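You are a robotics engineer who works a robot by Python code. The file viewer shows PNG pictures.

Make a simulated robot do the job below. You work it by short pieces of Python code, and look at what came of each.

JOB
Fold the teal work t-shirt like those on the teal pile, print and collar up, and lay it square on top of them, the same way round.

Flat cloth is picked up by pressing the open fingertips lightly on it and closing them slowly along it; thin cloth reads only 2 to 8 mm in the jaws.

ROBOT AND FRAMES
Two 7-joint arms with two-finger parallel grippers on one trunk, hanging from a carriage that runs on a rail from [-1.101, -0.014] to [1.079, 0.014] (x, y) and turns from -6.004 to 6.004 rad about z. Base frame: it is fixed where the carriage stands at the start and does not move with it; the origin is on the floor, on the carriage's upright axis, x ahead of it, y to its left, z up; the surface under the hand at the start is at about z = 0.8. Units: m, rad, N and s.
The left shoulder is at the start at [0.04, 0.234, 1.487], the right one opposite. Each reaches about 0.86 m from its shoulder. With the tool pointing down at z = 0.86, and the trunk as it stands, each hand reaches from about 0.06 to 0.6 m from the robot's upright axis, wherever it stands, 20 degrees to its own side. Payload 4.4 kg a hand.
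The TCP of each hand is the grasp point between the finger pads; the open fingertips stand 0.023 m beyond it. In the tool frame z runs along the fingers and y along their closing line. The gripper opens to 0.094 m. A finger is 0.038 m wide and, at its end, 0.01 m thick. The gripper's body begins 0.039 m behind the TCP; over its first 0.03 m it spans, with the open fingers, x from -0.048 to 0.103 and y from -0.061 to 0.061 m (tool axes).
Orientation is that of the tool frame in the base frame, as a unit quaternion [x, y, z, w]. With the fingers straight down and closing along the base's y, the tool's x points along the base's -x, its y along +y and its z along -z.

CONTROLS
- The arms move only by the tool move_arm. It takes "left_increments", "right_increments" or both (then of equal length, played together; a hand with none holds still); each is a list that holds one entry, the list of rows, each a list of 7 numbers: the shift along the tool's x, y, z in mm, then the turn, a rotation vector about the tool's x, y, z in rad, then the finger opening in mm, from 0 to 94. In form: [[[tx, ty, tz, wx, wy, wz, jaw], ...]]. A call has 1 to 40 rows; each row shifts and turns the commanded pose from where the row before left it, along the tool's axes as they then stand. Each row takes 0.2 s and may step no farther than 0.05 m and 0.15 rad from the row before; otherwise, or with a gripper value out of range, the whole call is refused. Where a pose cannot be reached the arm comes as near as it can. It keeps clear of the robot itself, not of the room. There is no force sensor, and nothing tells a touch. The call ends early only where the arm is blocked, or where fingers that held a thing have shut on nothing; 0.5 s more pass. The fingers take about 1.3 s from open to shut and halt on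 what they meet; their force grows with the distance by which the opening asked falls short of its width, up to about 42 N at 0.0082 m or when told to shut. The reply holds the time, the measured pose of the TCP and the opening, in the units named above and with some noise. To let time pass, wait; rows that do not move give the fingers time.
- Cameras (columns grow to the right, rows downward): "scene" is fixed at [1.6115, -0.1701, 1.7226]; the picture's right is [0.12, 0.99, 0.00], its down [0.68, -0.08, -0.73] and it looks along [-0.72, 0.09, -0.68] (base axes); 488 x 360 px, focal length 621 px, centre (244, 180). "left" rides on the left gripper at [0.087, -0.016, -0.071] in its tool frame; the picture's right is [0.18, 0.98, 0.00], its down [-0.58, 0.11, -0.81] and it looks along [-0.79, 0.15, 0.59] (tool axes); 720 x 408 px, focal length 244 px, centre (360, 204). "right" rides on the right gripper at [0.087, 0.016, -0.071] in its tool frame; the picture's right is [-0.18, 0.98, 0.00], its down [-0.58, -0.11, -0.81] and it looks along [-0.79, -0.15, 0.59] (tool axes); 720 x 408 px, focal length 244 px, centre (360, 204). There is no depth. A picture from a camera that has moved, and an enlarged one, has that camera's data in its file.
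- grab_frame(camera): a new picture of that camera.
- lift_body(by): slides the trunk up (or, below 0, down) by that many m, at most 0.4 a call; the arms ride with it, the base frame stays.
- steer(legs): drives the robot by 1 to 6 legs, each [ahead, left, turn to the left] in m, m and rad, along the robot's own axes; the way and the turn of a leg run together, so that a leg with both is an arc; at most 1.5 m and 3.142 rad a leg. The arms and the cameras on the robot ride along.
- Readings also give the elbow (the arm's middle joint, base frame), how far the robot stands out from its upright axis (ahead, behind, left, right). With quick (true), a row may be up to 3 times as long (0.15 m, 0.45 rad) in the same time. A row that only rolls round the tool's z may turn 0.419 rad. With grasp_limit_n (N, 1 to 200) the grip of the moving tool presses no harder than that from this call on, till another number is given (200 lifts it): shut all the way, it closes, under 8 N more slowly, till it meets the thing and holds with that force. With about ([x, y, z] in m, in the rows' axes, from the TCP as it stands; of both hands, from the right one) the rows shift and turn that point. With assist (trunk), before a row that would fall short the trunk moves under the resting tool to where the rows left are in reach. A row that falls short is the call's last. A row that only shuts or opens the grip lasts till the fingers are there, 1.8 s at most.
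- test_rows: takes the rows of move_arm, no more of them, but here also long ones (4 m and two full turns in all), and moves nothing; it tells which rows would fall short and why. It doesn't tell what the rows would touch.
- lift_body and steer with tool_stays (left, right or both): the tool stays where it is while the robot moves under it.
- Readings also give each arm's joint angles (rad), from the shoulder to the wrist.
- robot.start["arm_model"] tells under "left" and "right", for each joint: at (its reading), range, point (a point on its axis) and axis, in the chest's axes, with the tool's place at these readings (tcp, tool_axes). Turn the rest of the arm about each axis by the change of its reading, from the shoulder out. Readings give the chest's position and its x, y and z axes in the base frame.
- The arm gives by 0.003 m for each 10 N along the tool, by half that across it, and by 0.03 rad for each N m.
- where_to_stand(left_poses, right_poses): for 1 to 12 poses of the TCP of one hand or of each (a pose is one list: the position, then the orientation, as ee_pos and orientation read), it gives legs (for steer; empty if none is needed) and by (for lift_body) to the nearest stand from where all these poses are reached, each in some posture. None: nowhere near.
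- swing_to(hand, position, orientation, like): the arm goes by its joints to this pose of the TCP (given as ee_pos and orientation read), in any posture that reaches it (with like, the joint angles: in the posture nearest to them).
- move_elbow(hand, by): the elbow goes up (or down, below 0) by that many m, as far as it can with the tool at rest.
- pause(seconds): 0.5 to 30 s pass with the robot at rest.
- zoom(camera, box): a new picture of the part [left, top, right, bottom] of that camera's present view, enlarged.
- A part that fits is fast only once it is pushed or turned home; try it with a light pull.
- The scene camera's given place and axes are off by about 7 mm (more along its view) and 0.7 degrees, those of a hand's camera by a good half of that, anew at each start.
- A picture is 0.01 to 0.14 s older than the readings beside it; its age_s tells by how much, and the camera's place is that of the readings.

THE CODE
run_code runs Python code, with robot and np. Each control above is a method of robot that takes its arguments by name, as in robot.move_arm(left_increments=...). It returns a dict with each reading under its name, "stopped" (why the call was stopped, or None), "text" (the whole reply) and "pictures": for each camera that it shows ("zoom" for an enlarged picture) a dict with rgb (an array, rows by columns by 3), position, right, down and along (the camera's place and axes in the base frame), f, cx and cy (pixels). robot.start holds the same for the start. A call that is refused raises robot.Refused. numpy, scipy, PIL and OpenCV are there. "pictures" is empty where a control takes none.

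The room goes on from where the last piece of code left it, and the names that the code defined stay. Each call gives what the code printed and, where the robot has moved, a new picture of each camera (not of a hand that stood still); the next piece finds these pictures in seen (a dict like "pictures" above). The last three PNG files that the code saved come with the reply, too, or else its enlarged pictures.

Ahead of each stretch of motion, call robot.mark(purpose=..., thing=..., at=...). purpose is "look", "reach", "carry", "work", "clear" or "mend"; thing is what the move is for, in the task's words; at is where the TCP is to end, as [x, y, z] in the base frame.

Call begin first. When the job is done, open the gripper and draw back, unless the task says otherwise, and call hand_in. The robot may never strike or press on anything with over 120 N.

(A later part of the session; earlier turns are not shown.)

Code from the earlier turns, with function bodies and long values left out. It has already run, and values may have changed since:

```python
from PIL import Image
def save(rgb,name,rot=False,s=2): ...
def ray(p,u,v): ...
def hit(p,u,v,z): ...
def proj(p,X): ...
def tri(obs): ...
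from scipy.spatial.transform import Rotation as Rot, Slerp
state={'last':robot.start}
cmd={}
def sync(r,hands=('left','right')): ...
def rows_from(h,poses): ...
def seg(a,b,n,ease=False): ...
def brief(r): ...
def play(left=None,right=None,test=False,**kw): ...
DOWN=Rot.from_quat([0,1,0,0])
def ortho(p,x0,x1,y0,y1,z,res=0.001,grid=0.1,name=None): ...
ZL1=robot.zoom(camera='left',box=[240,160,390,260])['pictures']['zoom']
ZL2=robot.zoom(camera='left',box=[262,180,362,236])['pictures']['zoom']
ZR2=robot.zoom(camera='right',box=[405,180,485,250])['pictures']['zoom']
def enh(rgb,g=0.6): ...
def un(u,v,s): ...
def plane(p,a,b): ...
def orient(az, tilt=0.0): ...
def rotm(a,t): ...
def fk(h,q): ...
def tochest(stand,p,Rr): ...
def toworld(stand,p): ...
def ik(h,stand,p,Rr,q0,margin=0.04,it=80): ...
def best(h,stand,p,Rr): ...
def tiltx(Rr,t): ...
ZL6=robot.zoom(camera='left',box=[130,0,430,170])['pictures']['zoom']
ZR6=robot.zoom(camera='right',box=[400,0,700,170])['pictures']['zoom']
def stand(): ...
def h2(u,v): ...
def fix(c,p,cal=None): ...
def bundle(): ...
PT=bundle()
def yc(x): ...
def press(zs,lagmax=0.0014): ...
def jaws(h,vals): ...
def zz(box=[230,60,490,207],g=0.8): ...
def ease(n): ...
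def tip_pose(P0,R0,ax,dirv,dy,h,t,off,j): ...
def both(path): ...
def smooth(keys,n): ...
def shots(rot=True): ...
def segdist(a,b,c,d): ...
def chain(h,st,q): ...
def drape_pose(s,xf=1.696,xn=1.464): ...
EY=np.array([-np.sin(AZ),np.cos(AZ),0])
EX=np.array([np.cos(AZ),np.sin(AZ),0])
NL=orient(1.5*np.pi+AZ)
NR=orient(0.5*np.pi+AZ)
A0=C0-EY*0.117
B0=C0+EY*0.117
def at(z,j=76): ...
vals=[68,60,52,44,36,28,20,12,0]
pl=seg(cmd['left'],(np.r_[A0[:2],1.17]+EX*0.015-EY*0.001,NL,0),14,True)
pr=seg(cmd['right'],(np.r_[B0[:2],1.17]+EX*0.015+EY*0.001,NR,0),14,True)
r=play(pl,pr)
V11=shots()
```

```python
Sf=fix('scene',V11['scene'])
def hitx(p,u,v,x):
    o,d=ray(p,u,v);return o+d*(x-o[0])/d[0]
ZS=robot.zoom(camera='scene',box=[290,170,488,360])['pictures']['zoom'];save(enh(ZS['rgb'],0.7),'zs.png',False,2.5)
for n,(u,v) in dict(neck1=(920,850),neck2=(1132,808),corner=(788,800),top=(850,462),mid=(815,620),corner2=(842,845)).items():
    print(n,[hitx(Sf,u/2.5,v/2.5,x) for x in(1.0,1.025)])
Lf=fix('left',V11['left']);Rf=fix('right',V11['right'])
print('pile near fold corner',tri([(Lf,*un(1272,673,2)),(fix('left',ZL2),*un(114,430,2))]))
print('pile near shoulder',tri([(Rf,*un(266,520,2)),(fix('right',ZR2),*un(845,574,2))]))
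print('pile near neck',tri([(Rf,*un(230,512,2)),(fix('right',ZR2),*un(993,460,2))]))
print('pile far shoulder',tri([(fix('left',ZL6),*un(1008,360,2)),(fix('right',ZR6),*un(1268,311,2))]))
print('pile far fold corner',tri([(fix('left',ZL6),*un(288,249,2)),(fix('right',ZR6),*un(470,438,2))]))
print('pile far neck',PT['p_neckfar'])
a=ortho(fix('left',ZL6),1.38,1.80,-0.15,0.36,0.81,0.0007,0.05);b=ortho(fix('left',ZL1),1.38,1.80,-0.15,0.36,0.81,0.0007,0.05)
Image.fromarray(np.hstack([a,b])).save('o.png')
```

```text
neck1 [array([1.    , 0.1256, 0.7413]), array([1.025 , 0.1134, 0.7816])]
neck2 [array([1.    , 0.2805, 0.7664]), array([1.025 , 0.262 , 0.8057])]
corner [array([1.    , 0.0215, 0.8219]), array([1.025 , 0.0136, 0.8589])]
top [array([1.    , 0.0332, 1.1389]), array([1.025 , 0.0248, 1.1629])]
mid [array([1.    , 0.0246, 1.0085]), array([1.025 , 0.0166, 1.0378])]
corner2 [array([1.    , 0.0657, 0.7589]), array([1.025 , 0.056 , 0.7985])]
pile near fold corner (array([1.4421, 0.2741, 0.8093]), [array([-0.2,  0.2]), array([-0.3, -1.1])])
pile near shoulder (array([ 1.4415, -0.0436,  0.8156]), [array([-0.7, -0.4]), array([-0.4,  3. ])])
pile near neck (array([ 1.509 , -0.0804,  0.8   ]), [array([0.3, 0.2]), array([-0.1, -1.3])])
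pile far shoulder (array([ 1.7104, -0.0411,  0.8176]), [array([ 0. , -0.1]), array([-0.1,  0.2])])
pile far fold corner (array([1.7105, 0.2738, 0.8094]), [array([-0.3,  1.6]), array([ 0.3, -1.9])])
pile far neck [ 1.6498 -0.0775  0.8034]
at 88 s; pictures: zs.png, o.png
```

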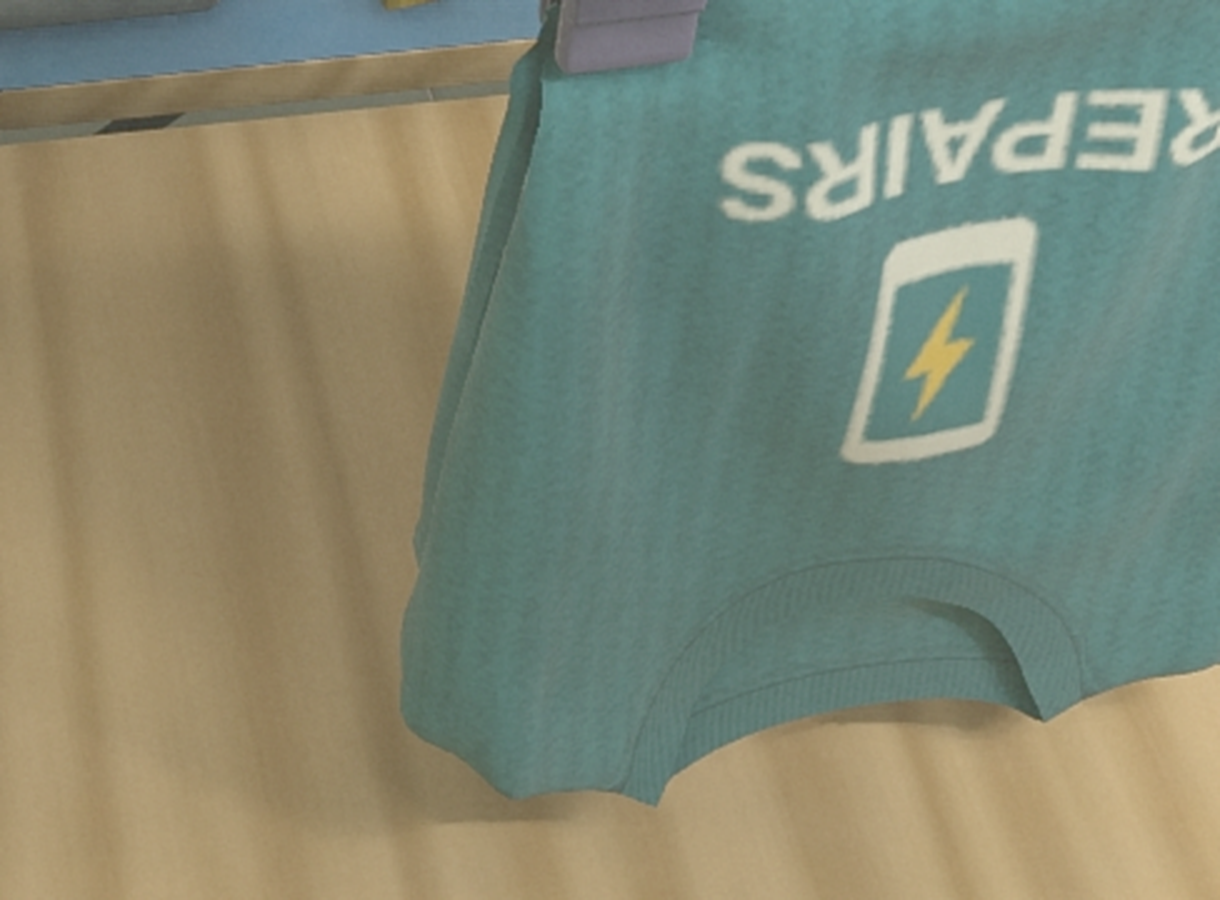

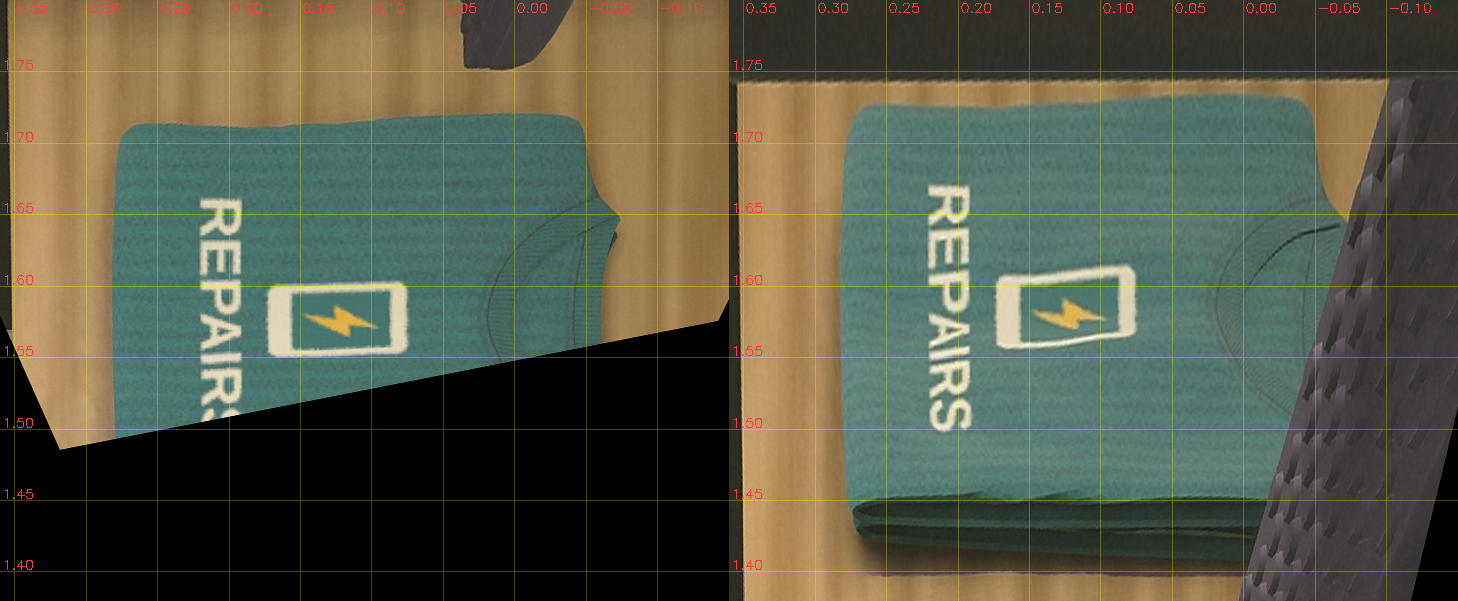

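```python
Zs=fix('scene',ZS)
def hitz(p,u,v,z): return hit(p,u,v,z)
for n,(u,v),zs in [('neck1',(657,806),(0.79,0.80)),('neck2',(1045,721),(0.79,0.80)),('crease',(513,798),(0.825,0.835)),('corner',(403,715),(0.84,0.85)),('hemedge',(415,545),(0.835,0.85,0.88))]:
    print(n,[hit(Zs,u/2.5,v/2.5,z) for z in zs])
a=robot.zoom(camera='left',box=[240,0,480,136])['pictures']['zoom'];save(enh(a['rgb'],0.65),'zl.png',True,2)
b=robot.zoom(camera='right',box=[240,0,480,136])['pictures']['zoom'];save(enh(b['rgb'],0.8),'zr.png',True,2)
```

```text
neck1 [array([1.0308, 0.1128, 0.79  ]), array([1.037 , 0.1097, 0.8   ])]
neck2 [array([1.0127, 0.267 , 0.79  ]), array([1.0191, 0.2624, 0.8   ])]
crease [array([1.0431, 0.0525, 0.825 ]), array([1.0494, 0.05  , 0.835 ])]
corner [array([1.0142, 0.0178, 0.84  ]), array([1.0209, 0.0157, 0.85  ])]
hemedge [array([0.9365, 0.0389, 0.835 ]), array([0.9478, 0.0353, 0.85  ]), array([0.9706, 0.0283, 0.88  ])]
at 88 s; pictures: zl.png, zr.png
```

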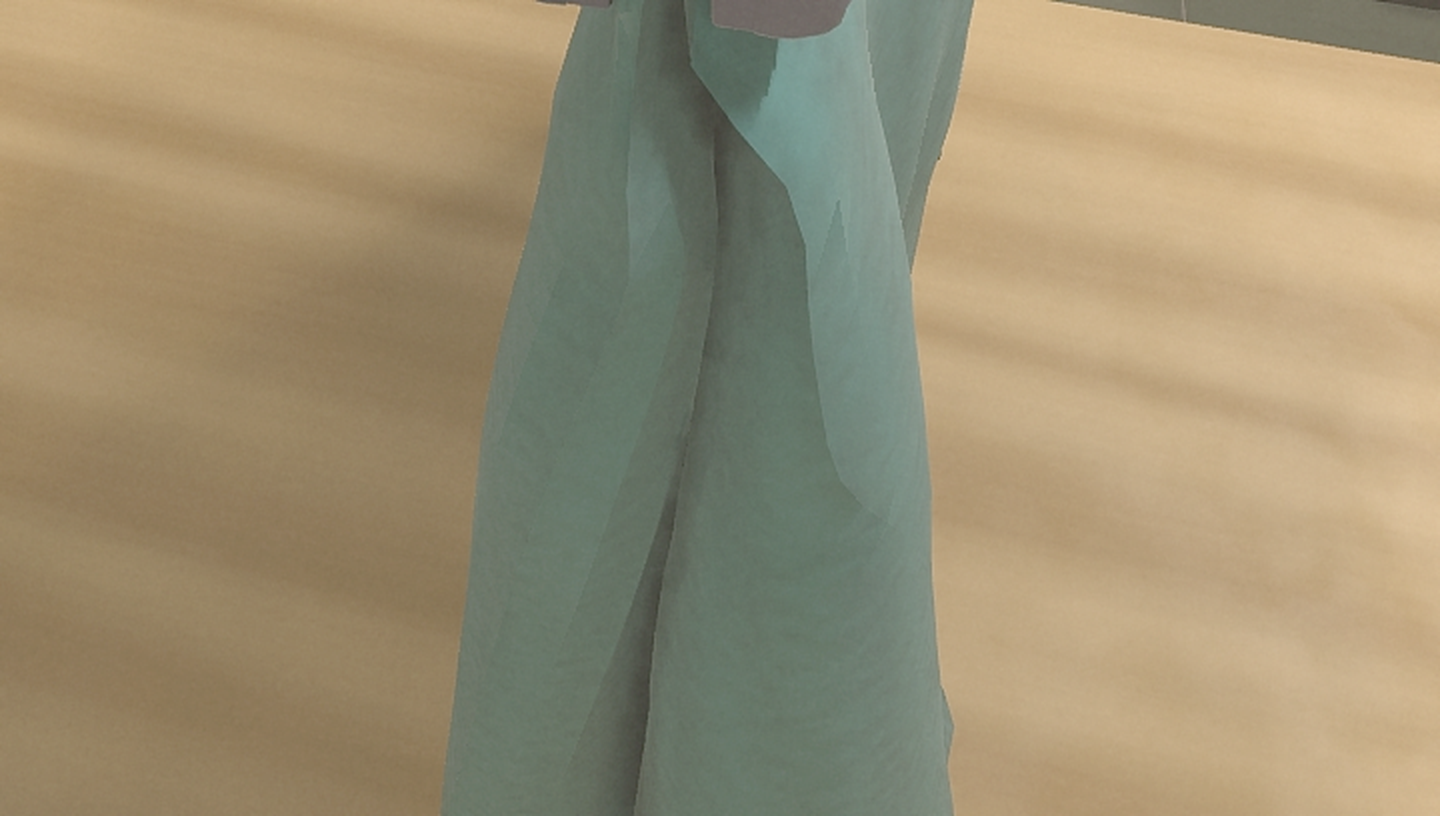

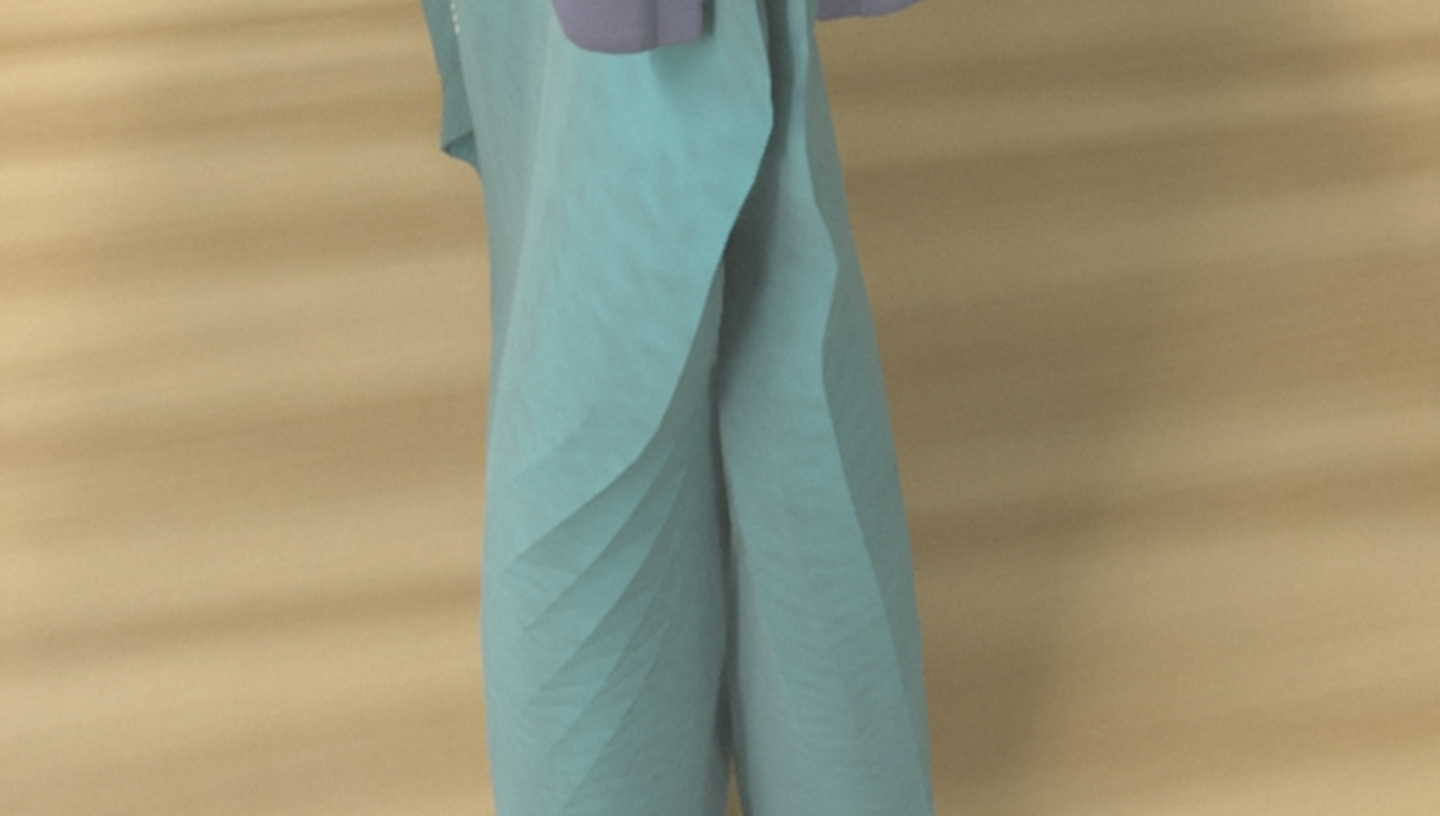

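```python
XC=1.5765;HALF=0.118
def rel(st,p,Rr):
    Rz=Rot.from_euler('z',st[2]);return Rz.inv().apply(np.array(p)-[st[0],st[1],0]),Rz.inv()*Rr
def unrel(st,p,Rr):
    Rz=Rot.from_euler('z',st[2]);return Rz.apply(p)+[st[0],st[1],0],Rz*Rr
st1=(1.072,0.0137,np.radians(14),1.63);st0=stand()
tl=unrel(st0,*rel(st1,[XC-HALF,-0.07,1.225],orient(np.pi)));tr=unrel(st0,*rel(st1,[XC+HALF,-0.07,1.225],orient(0)))
print(tl[0],tr[0])
def rigid(n,tl,tr,zprof=None,j=0.0):
    l0,r0=cmd['left'],cmd['right'];c0=(l0[0]+r0[0])/2;c1=(tl[0]+tr[0])/2
    d0=r0[0]-l0[0];d1=tr[0]-tl[0];a0=np.arctan2(d0[1],d0[0]);a1=a0+((np.arctan2(d1[1],d1[0])-a0+np.pi)%(2*np.pi)-np.pi)
    sl=Slerp([0,1],Rot.concatenate([l0[1],tl[1]]));sr=Slerp([0,1],Rot.concatenate([r0[1],tr[1]]));pl=[];pr=[]
    for s in ease(n):
        s=min(s,1.0);c=c0+(c1-c0)*s
        if zprof: c[2]=c0[2]+(c1[2]-c0[2])*zprof(s)
        a=a0+(a1-a0)*s;w=(np.linalg.norm(d0[:2])*(1-s)+np.linalg.norm(d1[:2])*s)/2;e=np.array([np.cos(a),np.sin(a),0])*w
        pl.append((c-e,sl(s),j));pr.append((c+e,sr(s),j))
    return pl,pr
pl,pr=rigid(20,tl,tr,lambda s:s*s)
t=play(pl,pr,test=True)
if 'every row is in reach' in t['text']:
    robot.mark(purpose='carry',thing='folded teal t-shirt to the teal pile',at=[XC+HALF,0.265,0.85])
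    r=play(pl,pr);brief(r)
```

```text
[1.1825 0.3754 1.225 ] [1.229  0.6067 1.225 ]
every row is in reach
t 95.1 stopped None
left [1.1836, 0.3758, 1.223] [-0.635, 0.773, 0.001, -0.001] open 0.0066 elbow [0.86, 0.336, 1.407] q [0.916, -0.147, -1.578, 1.417, 0.918, -1.564, 1.328]
right [1.2302, 0.6046, 1.2256] [0.774, 0.633, 0.0, -0.002] open 0.0073 elbow [1.391, 0.319, 1.39] q [0.74, 0.461, -0.798, 1.316, 0.796, -1.628, -2.36]
base [1.0234, 0.0137, 1.617] chest [1.0243, 0.0128, 1.63] out [0.69, 0.09, 0.3, 0.47]
at 95 s; pictures: scene, right, left
```

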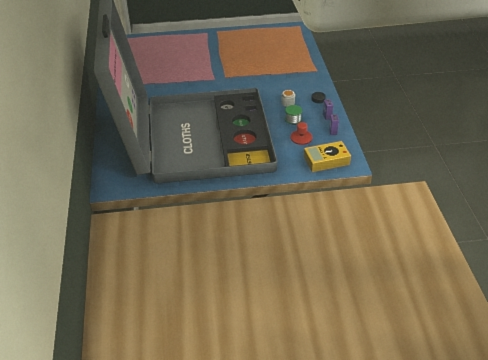

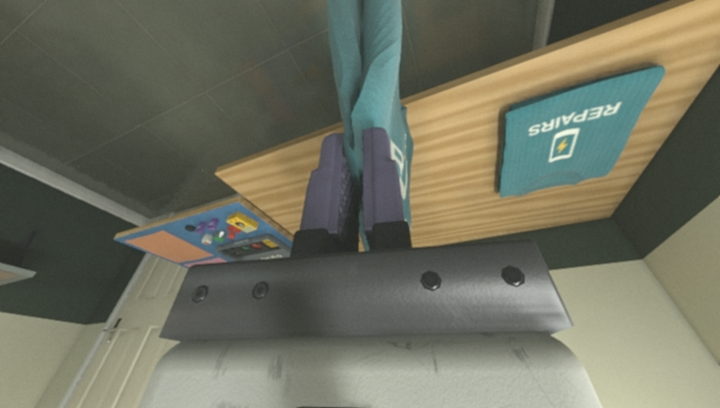

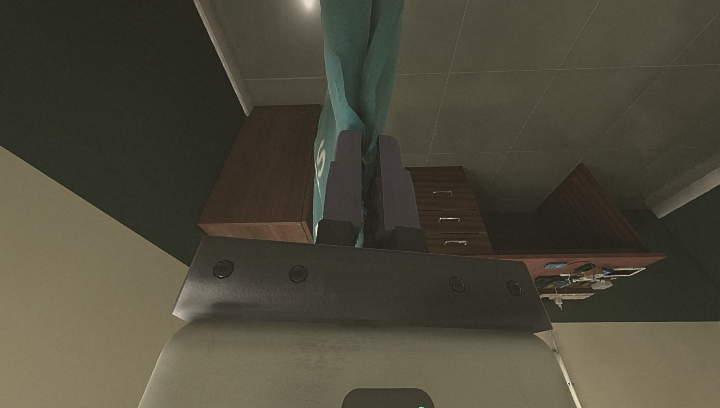

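```python
r=robot.lift_body(by=-0.21,tool_stays='both');state['last']=r;brief(r)
def elbow_y(r,st):
    s0=stand();e,_=rel(s0,r['right_elbow'],DOWN);return e,unrel(st,e,DOWN)[0]
print(elbow_y(r,st1))
```

```text
t 99.7 stopped None
left [1.1834, 0.3751, 1.224] [-0.634, 0.773, 0.001, -0.001] open 0.0066 elbow [0.872, 0.382, 1.287] q [1.164, -0.188, -1.314, 1.665, 1.18, -1.92, 1.489]
right [1.2305, 0.605, 1.2259] [0.774, 0.633, 0.0, -0.002] open 0.0073 elbow [1.415, 0.365, 1.263] q [1.002, 0.534, -0.745, 1.56, 1.028, -2.011, -2.197]
base [1.0234, 0.0137, 1.617] chest [1.0243, 0.0128, 1.4228] out [0.69, 0.09, 0.3, 0.49]
(array([ 0.3338, -0.4066,  1.263 ]), array([ 1.4942, -0.3   ,  1.263 ]))
at 100 s; pictures: scene
```

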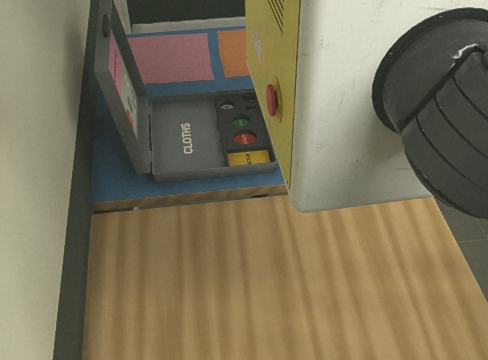

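```python
st1=(1.024,0.013,np.radians(10),1.42);st0=stand()
tl=unrel(st0,*rel(st1,[XC-HALF,-0.01,1.212],orient(np.pi)));tr=unrel(st0,*rel(st1,[XC+HALF,-0.01,1.212],orient(0)))
pl,pr=rigid(8,tl,tr)
t=play(pl,pr,test=True)
if 'every row is in reach' in t['text']:
    r=play(pl,pr);brief(r);print(elbow_y(r,st1))
```

```text
every row is in reach
t 101.9 stopped None
left [1.104, 0.4411, 1.2106] [-0.658, 0.753, -0.001, -0.001] open 0.0066 elbow [0.783, 0.406, 1.326] q [1.307, 0.052, -1.417, 1.695, 1.326, -1.738, 1.419]
right [1.1342, 0.6733, 1.2134] [0.753, 0.658, 0.001, 0.0] open 0.0073 elbow [1.333, 0.419, 1.323] q [1.262, 0.325, -1.094, 1.145, 1.14, -1.773, -2.255]
base [1.0234, 0.0137, 1.617] chest [1.0243, 0.0129, 1.4196] out [0.77, 0.09, 0.3, 0.41]
(array([ 0.3914, -0.3271,  1.323 ]), array([ 1.4663, -0.2412,  1.323 ]))
at 102 s; pictures: scene, right, left
```

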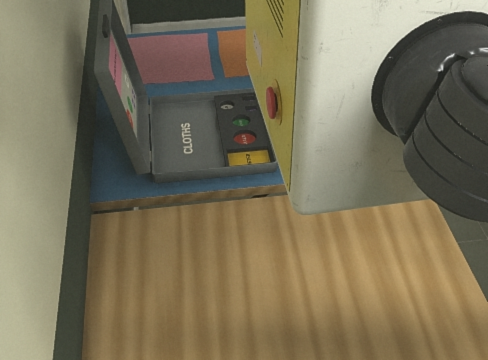

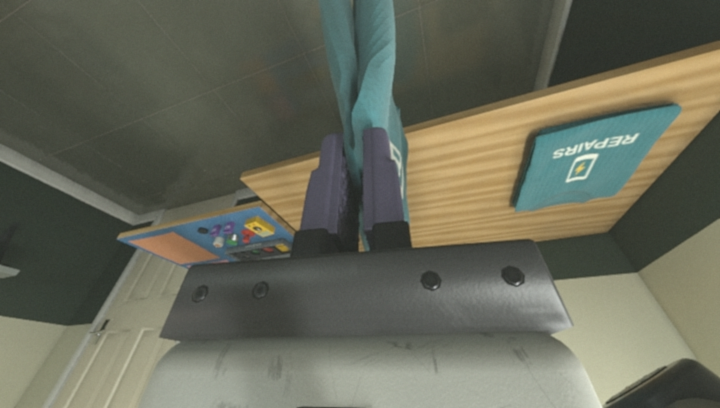

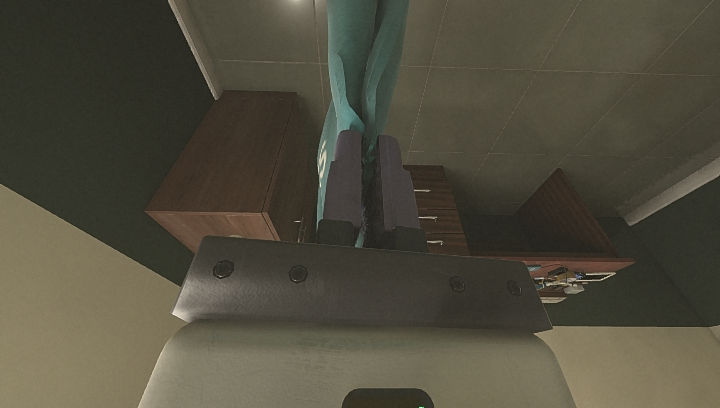

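```python
Lf=fix('left',seen['left'])
c1=hit(Lf,297,92,0.0);c2=hit(Lf,223,91,0.0);print('cabinet',c1,c2,np.hypot(c1[0]-1.024,c1[1]-0.013))
if np.hypot(c1[0]-1.024,c1[1]-0.013)>0.83:
    r=robot.move_elbow(hand='right',by=-0.035);state['last']=r;brief(r);print(elbow_y(r,st1))
    r=robot.steer(legs=[[0,0,float(np.radians(11.5)-r['robot x, y, heading'][2])]]);sync(r);brief(r)
    V12=shots()
```

```text
cabinet [1.4254 1.0698 0.    ] [1.8277 1.0828 0.    ] 1.1304914486782487
t 104.5 stopped None
left [1.104, 0.4411, 1.2107] [-0.658, 0.753, -0.001, -0.002] open 0.0066 elbow [0.783, 0.406, 1.327] q [1.307, 0.052, -1.419, 1.693, 1.325, -1.738, 1.419]
right [1.135, 0.6731, 1.2131] [0.752, 0.659, 0.0, -0.001] open 0.0073 elbow [1.314, 0.412, 1.292] q [1.159, 0.262, -0.864, 1.147, 0.932, -1.885, -2.33]
base [1.0234, 0.0137, 1.617] chest [1.0243, 0.0129, 1.4205] out [0.77, 0.09, 0.3, 0.39]
(array([ 0.3853, -0.3078,  1.292 ]), array([ 1.4569, -0.2232,  1.292 ]))
t 108.5 stopped None
left [1.4598, 0.0048, 1.21] [-0.016, 1.0, 0.001, -0.002] open 0.0063 elbow [1.373, 0.316, 1.326] q [1.306, 0.054, -1.419, 1.695, 1.325, -1.738, 1.422]
right [1.6942, 0.0113, 1.2131] [1.0, 0.016, 0.001, -0.001] open 0.0069 elbow [1.466, -0.208, 1.292] q [1.161, 0.262, -0.866, 1.145, 0.934, -1.883, -2.33]
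base [1.0229, 0.0152, 0.21] chest [1.0244, 0.0131, 1.4204] out [0.77, 0.09, 0.3, 0.39]
at 109 s; pictures: scene, right, left, l.png, r.png, s.png
```

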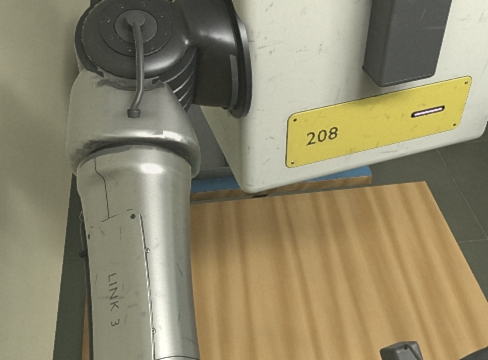

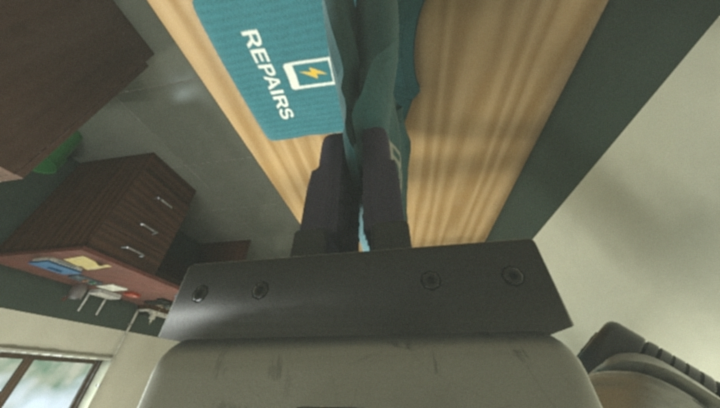

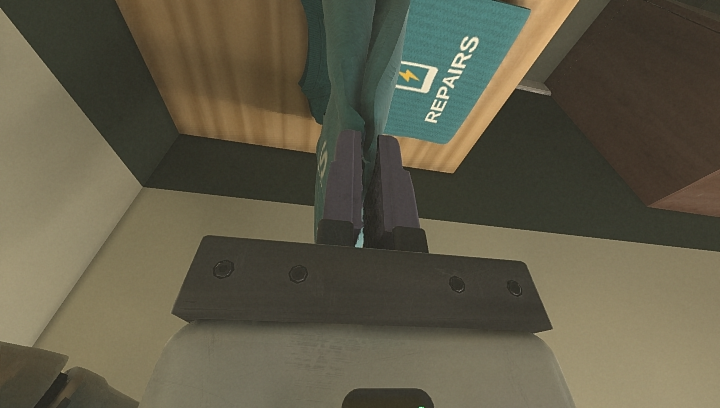

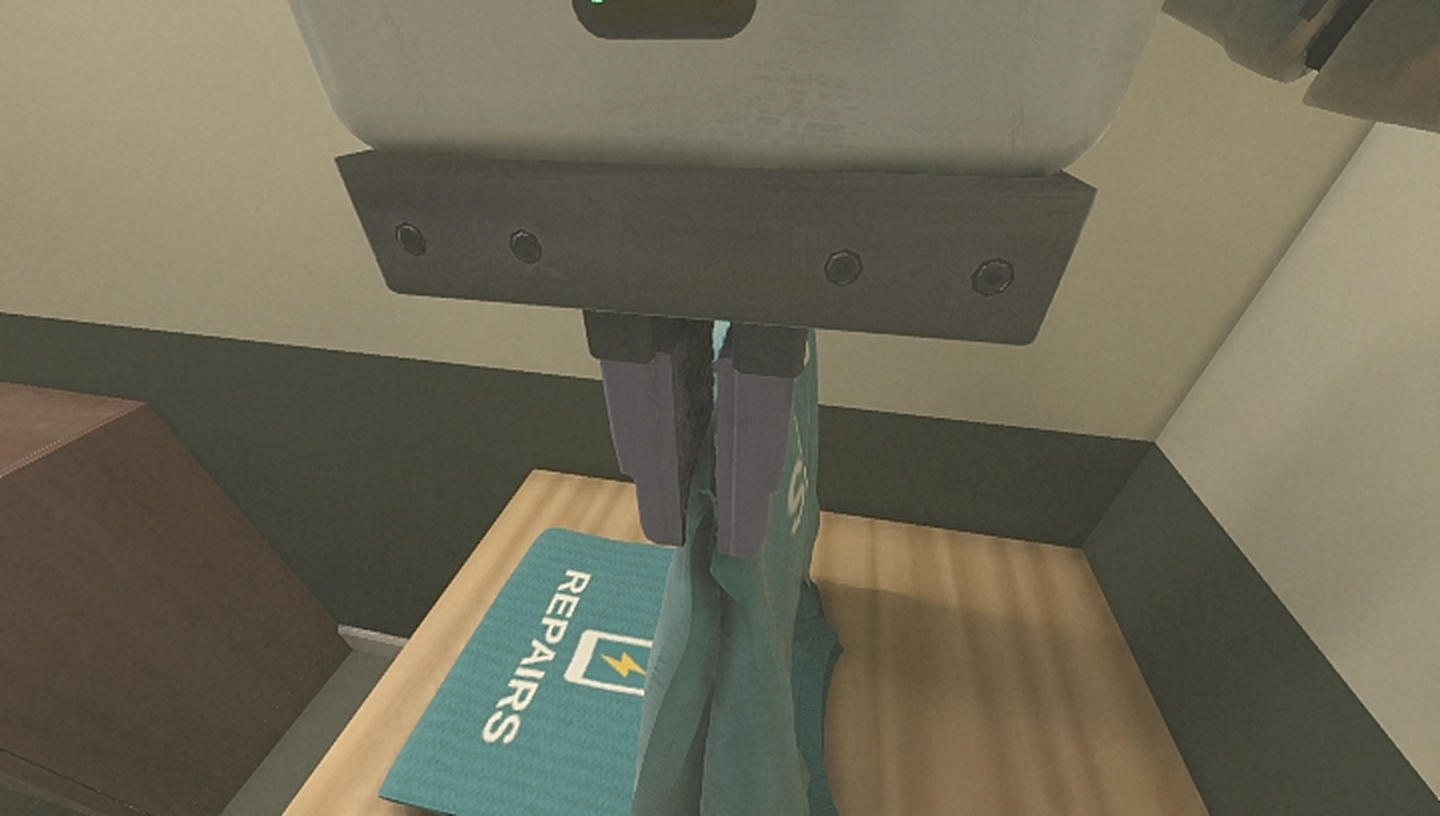

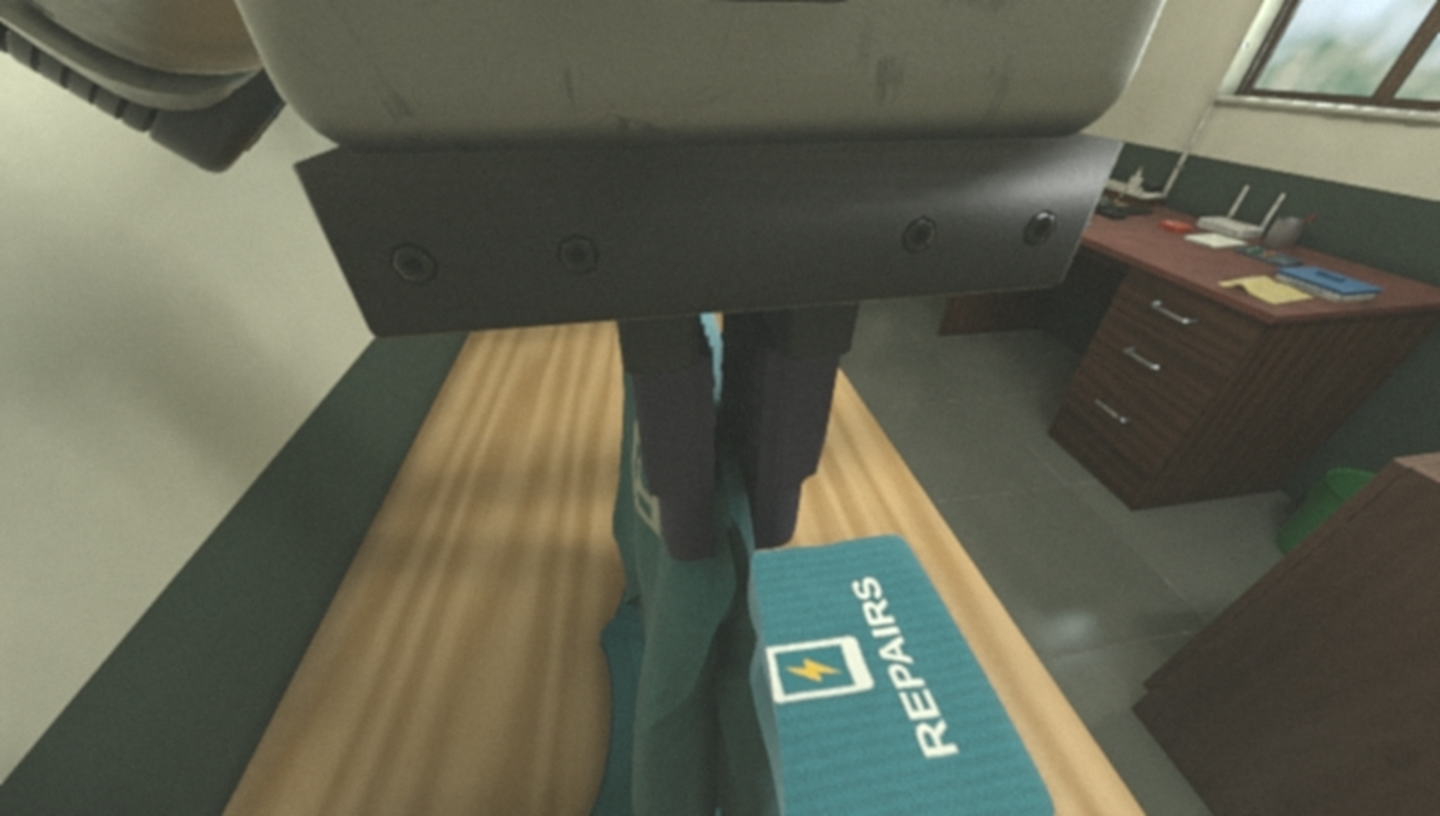

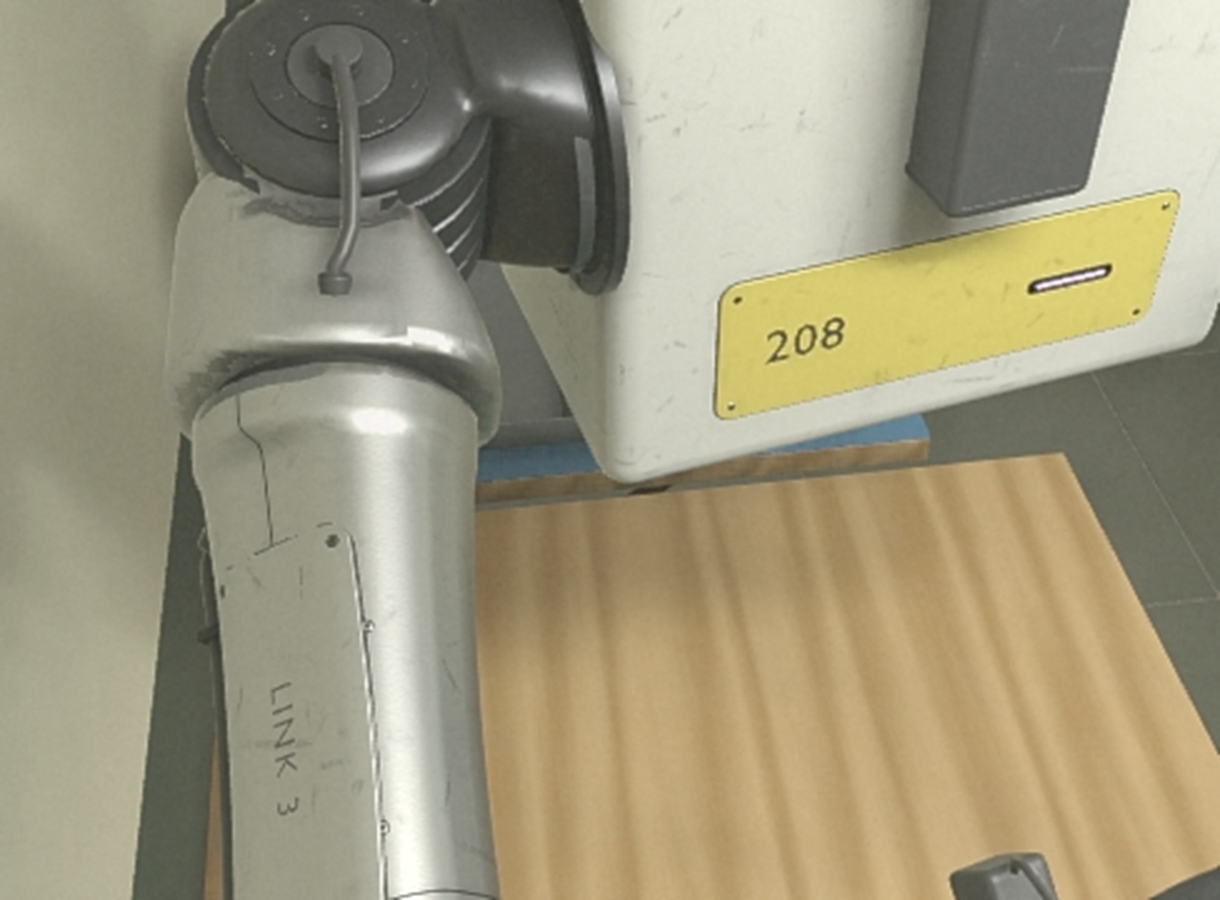

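```python
a=ortho(fix('left',V12['left']),1.38,1.80,-0.15,0.36,0.813,0.0007,0.05);b=ortho(fix('right',V12['right']),1.38,1.80,-0.15,0.36,0.813,0.0007,0.05)
Image.fromarray(np.hstack([a,b])).save('o.png')
cmd['left'][2]=cmd['right'][2]=0.0
def dp(y,z,t,j=0.0,xc=None,half=None):
    xc=XC if xc is None else xc;half=HALF if half is None else half;o=[]
    for x,az in((xc-half,np.pi),(xc+half,0.0)):
        Rr=Rot.from_rotvec([t,0,0])*orient(az);o.append((np.array([x,y,z])-Rr.apply([0,0,0.023]),Rr,j))
    return o
tl,tr=dp(-0.055,1.172,0)
pl=seg(cmd['left'],tl,6,True);pr=seg(cmd['right'],tr,6,True)
t=play(pl,pr,test=True)
if 'every row is in reach' in t['text']:
    r=play(pl,pr);brief(r)
```

```text
every row is in reach
t 112.6 stopped None
left [1.4587, -0.0556, 1.1945] [0.001, 1.0, 0.002, 0.001] open 0.0063 elbow [1.377, 0.258, 1.321] q [1.29, -0.099, -1.452, 1.559, 1.283, -1.71, 1.408]
right [1.6943, -0.0556, 1.1946] [1.0, 0.001, 0.0, -0.002] open 0.0069 elbow [1.457, -0.269, 1.283] q [1.115, 0.422, -0.894, 1.251, 1.011, -1.847, -2.328]
base [1.0229, 0.0152, 0.21] chest [1.0244, 0.0131, 1.42] out [0.75, 0.09, 0.3, 0.45]
at 113 s; pictures: scene, right, left, o.png
```

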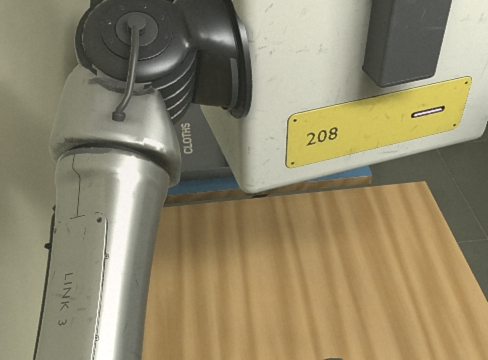

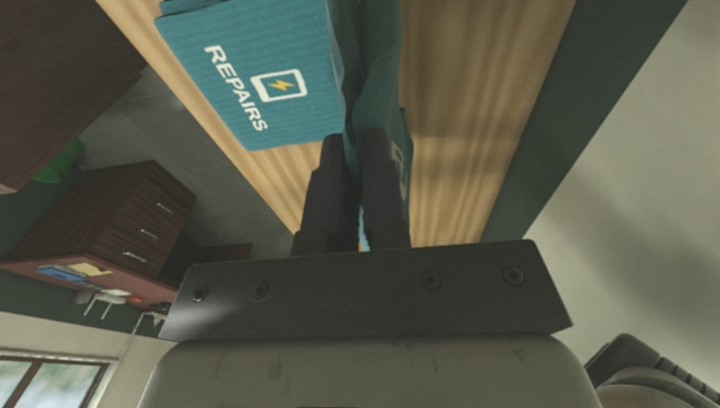

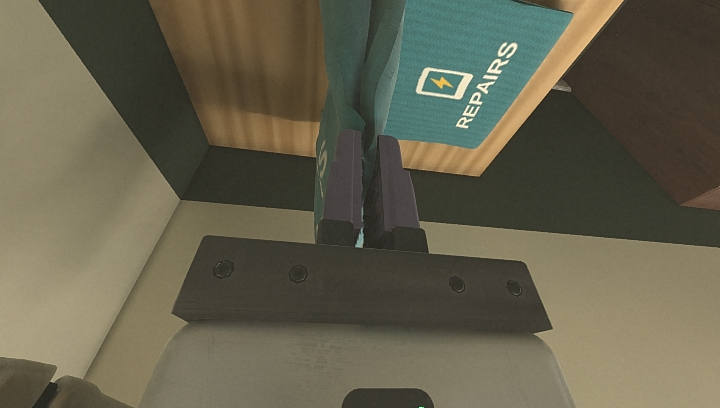

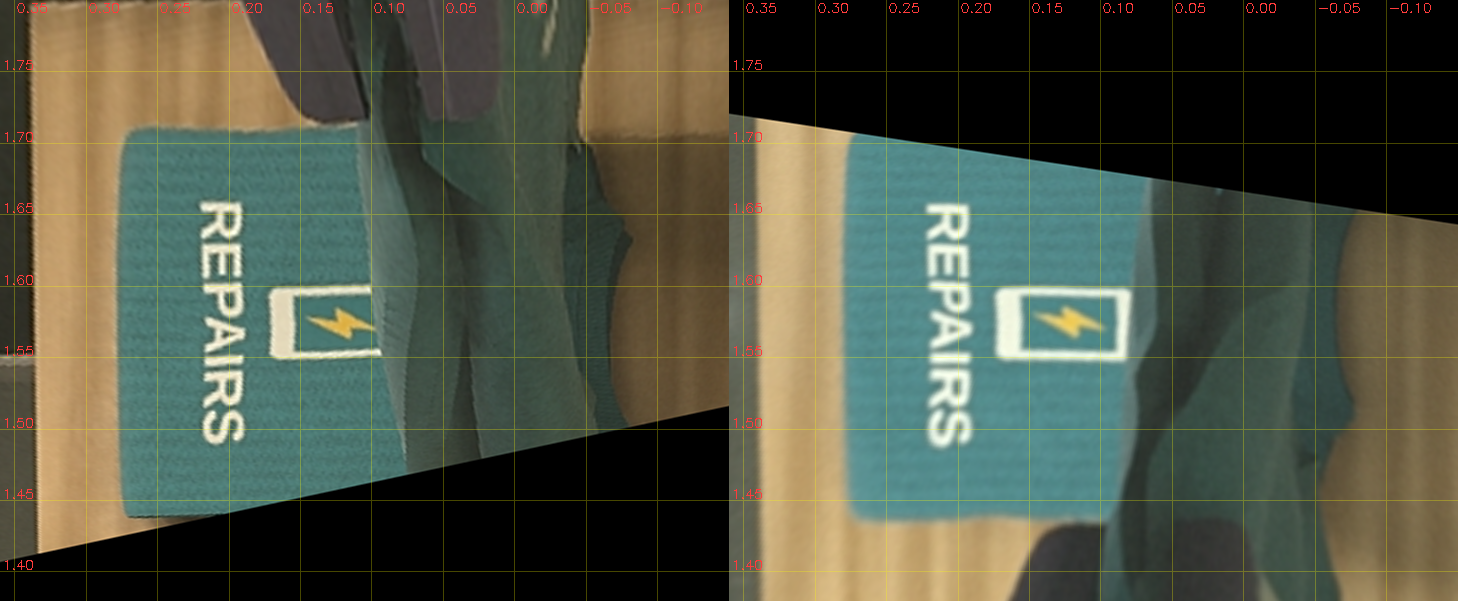

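```python
XC=1.574
r=robot.move_elbow(hand='right',by=-0.05);state['last']=r;brief(r)
if r['right_elbow'][1]>-0.245:
    tl,tr=dp(-0.084,1.126,0)
    pl=seg(cmd['left'],tl,5,True);pr=seg(cmd['right'],tr,5,True)
    t=play(pl,pr,test=True)
    if 'every row is in reach' in t['text']:
        r=play(pl,pr);brief(r);V13=shots()
```

```text
t 114.8 stopped None
left [1.4586, -0.0552, 1.1945] [0.001, 1.0, 0.002, 0.001] open 0.0063 elbow [1.3771, 0.2591, 1.321] q [1.29, -0.098, -1.452, 1.559, 1.283, -1.71, 1.408]
right [1.6945, -0.0549, 1.195] [1.0, 0.0, 0.0, -0.003] open 0.0069 elbow [1.445, -0.237, 1.248] q [1.007, 0.312, -0.623, 1.248, 0.756, -1.979, -2.443]
base [1.0229, 0.0152, 0.21] chest [1.0243, 0.0132, 1.4201] out [0.75, 0.09, 0.3, 0.41]
every row is in reach
t 116.3 stopped None
left [1.456, -0.0845, 1.1492] [0.001, 1.0, 0.002, 0.001] open 0.0063 elbow [1.37, 0.23, 1.299] q [1.229, -0.169, -1.517, 1.457, 1.22, -1.644, 1.395]
right [1.6922, -0.0841, 1.1485] [1.0, 0.001, 0.0, -0.002] open 0.0069 elbow [1.439, -0.282, 1.249] q [0.997, 0.445, -0.806, 1.262, 0.915, -1.815, -2.403]
base [1.0229, 0.0152, 0.21] chest [1.0244, 0.0132, 1.4202] out [0.74, 0.09, 0.3, 0.46]
at 116 s; pictures: scene, right, left, l.png, r.png, s.png
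```

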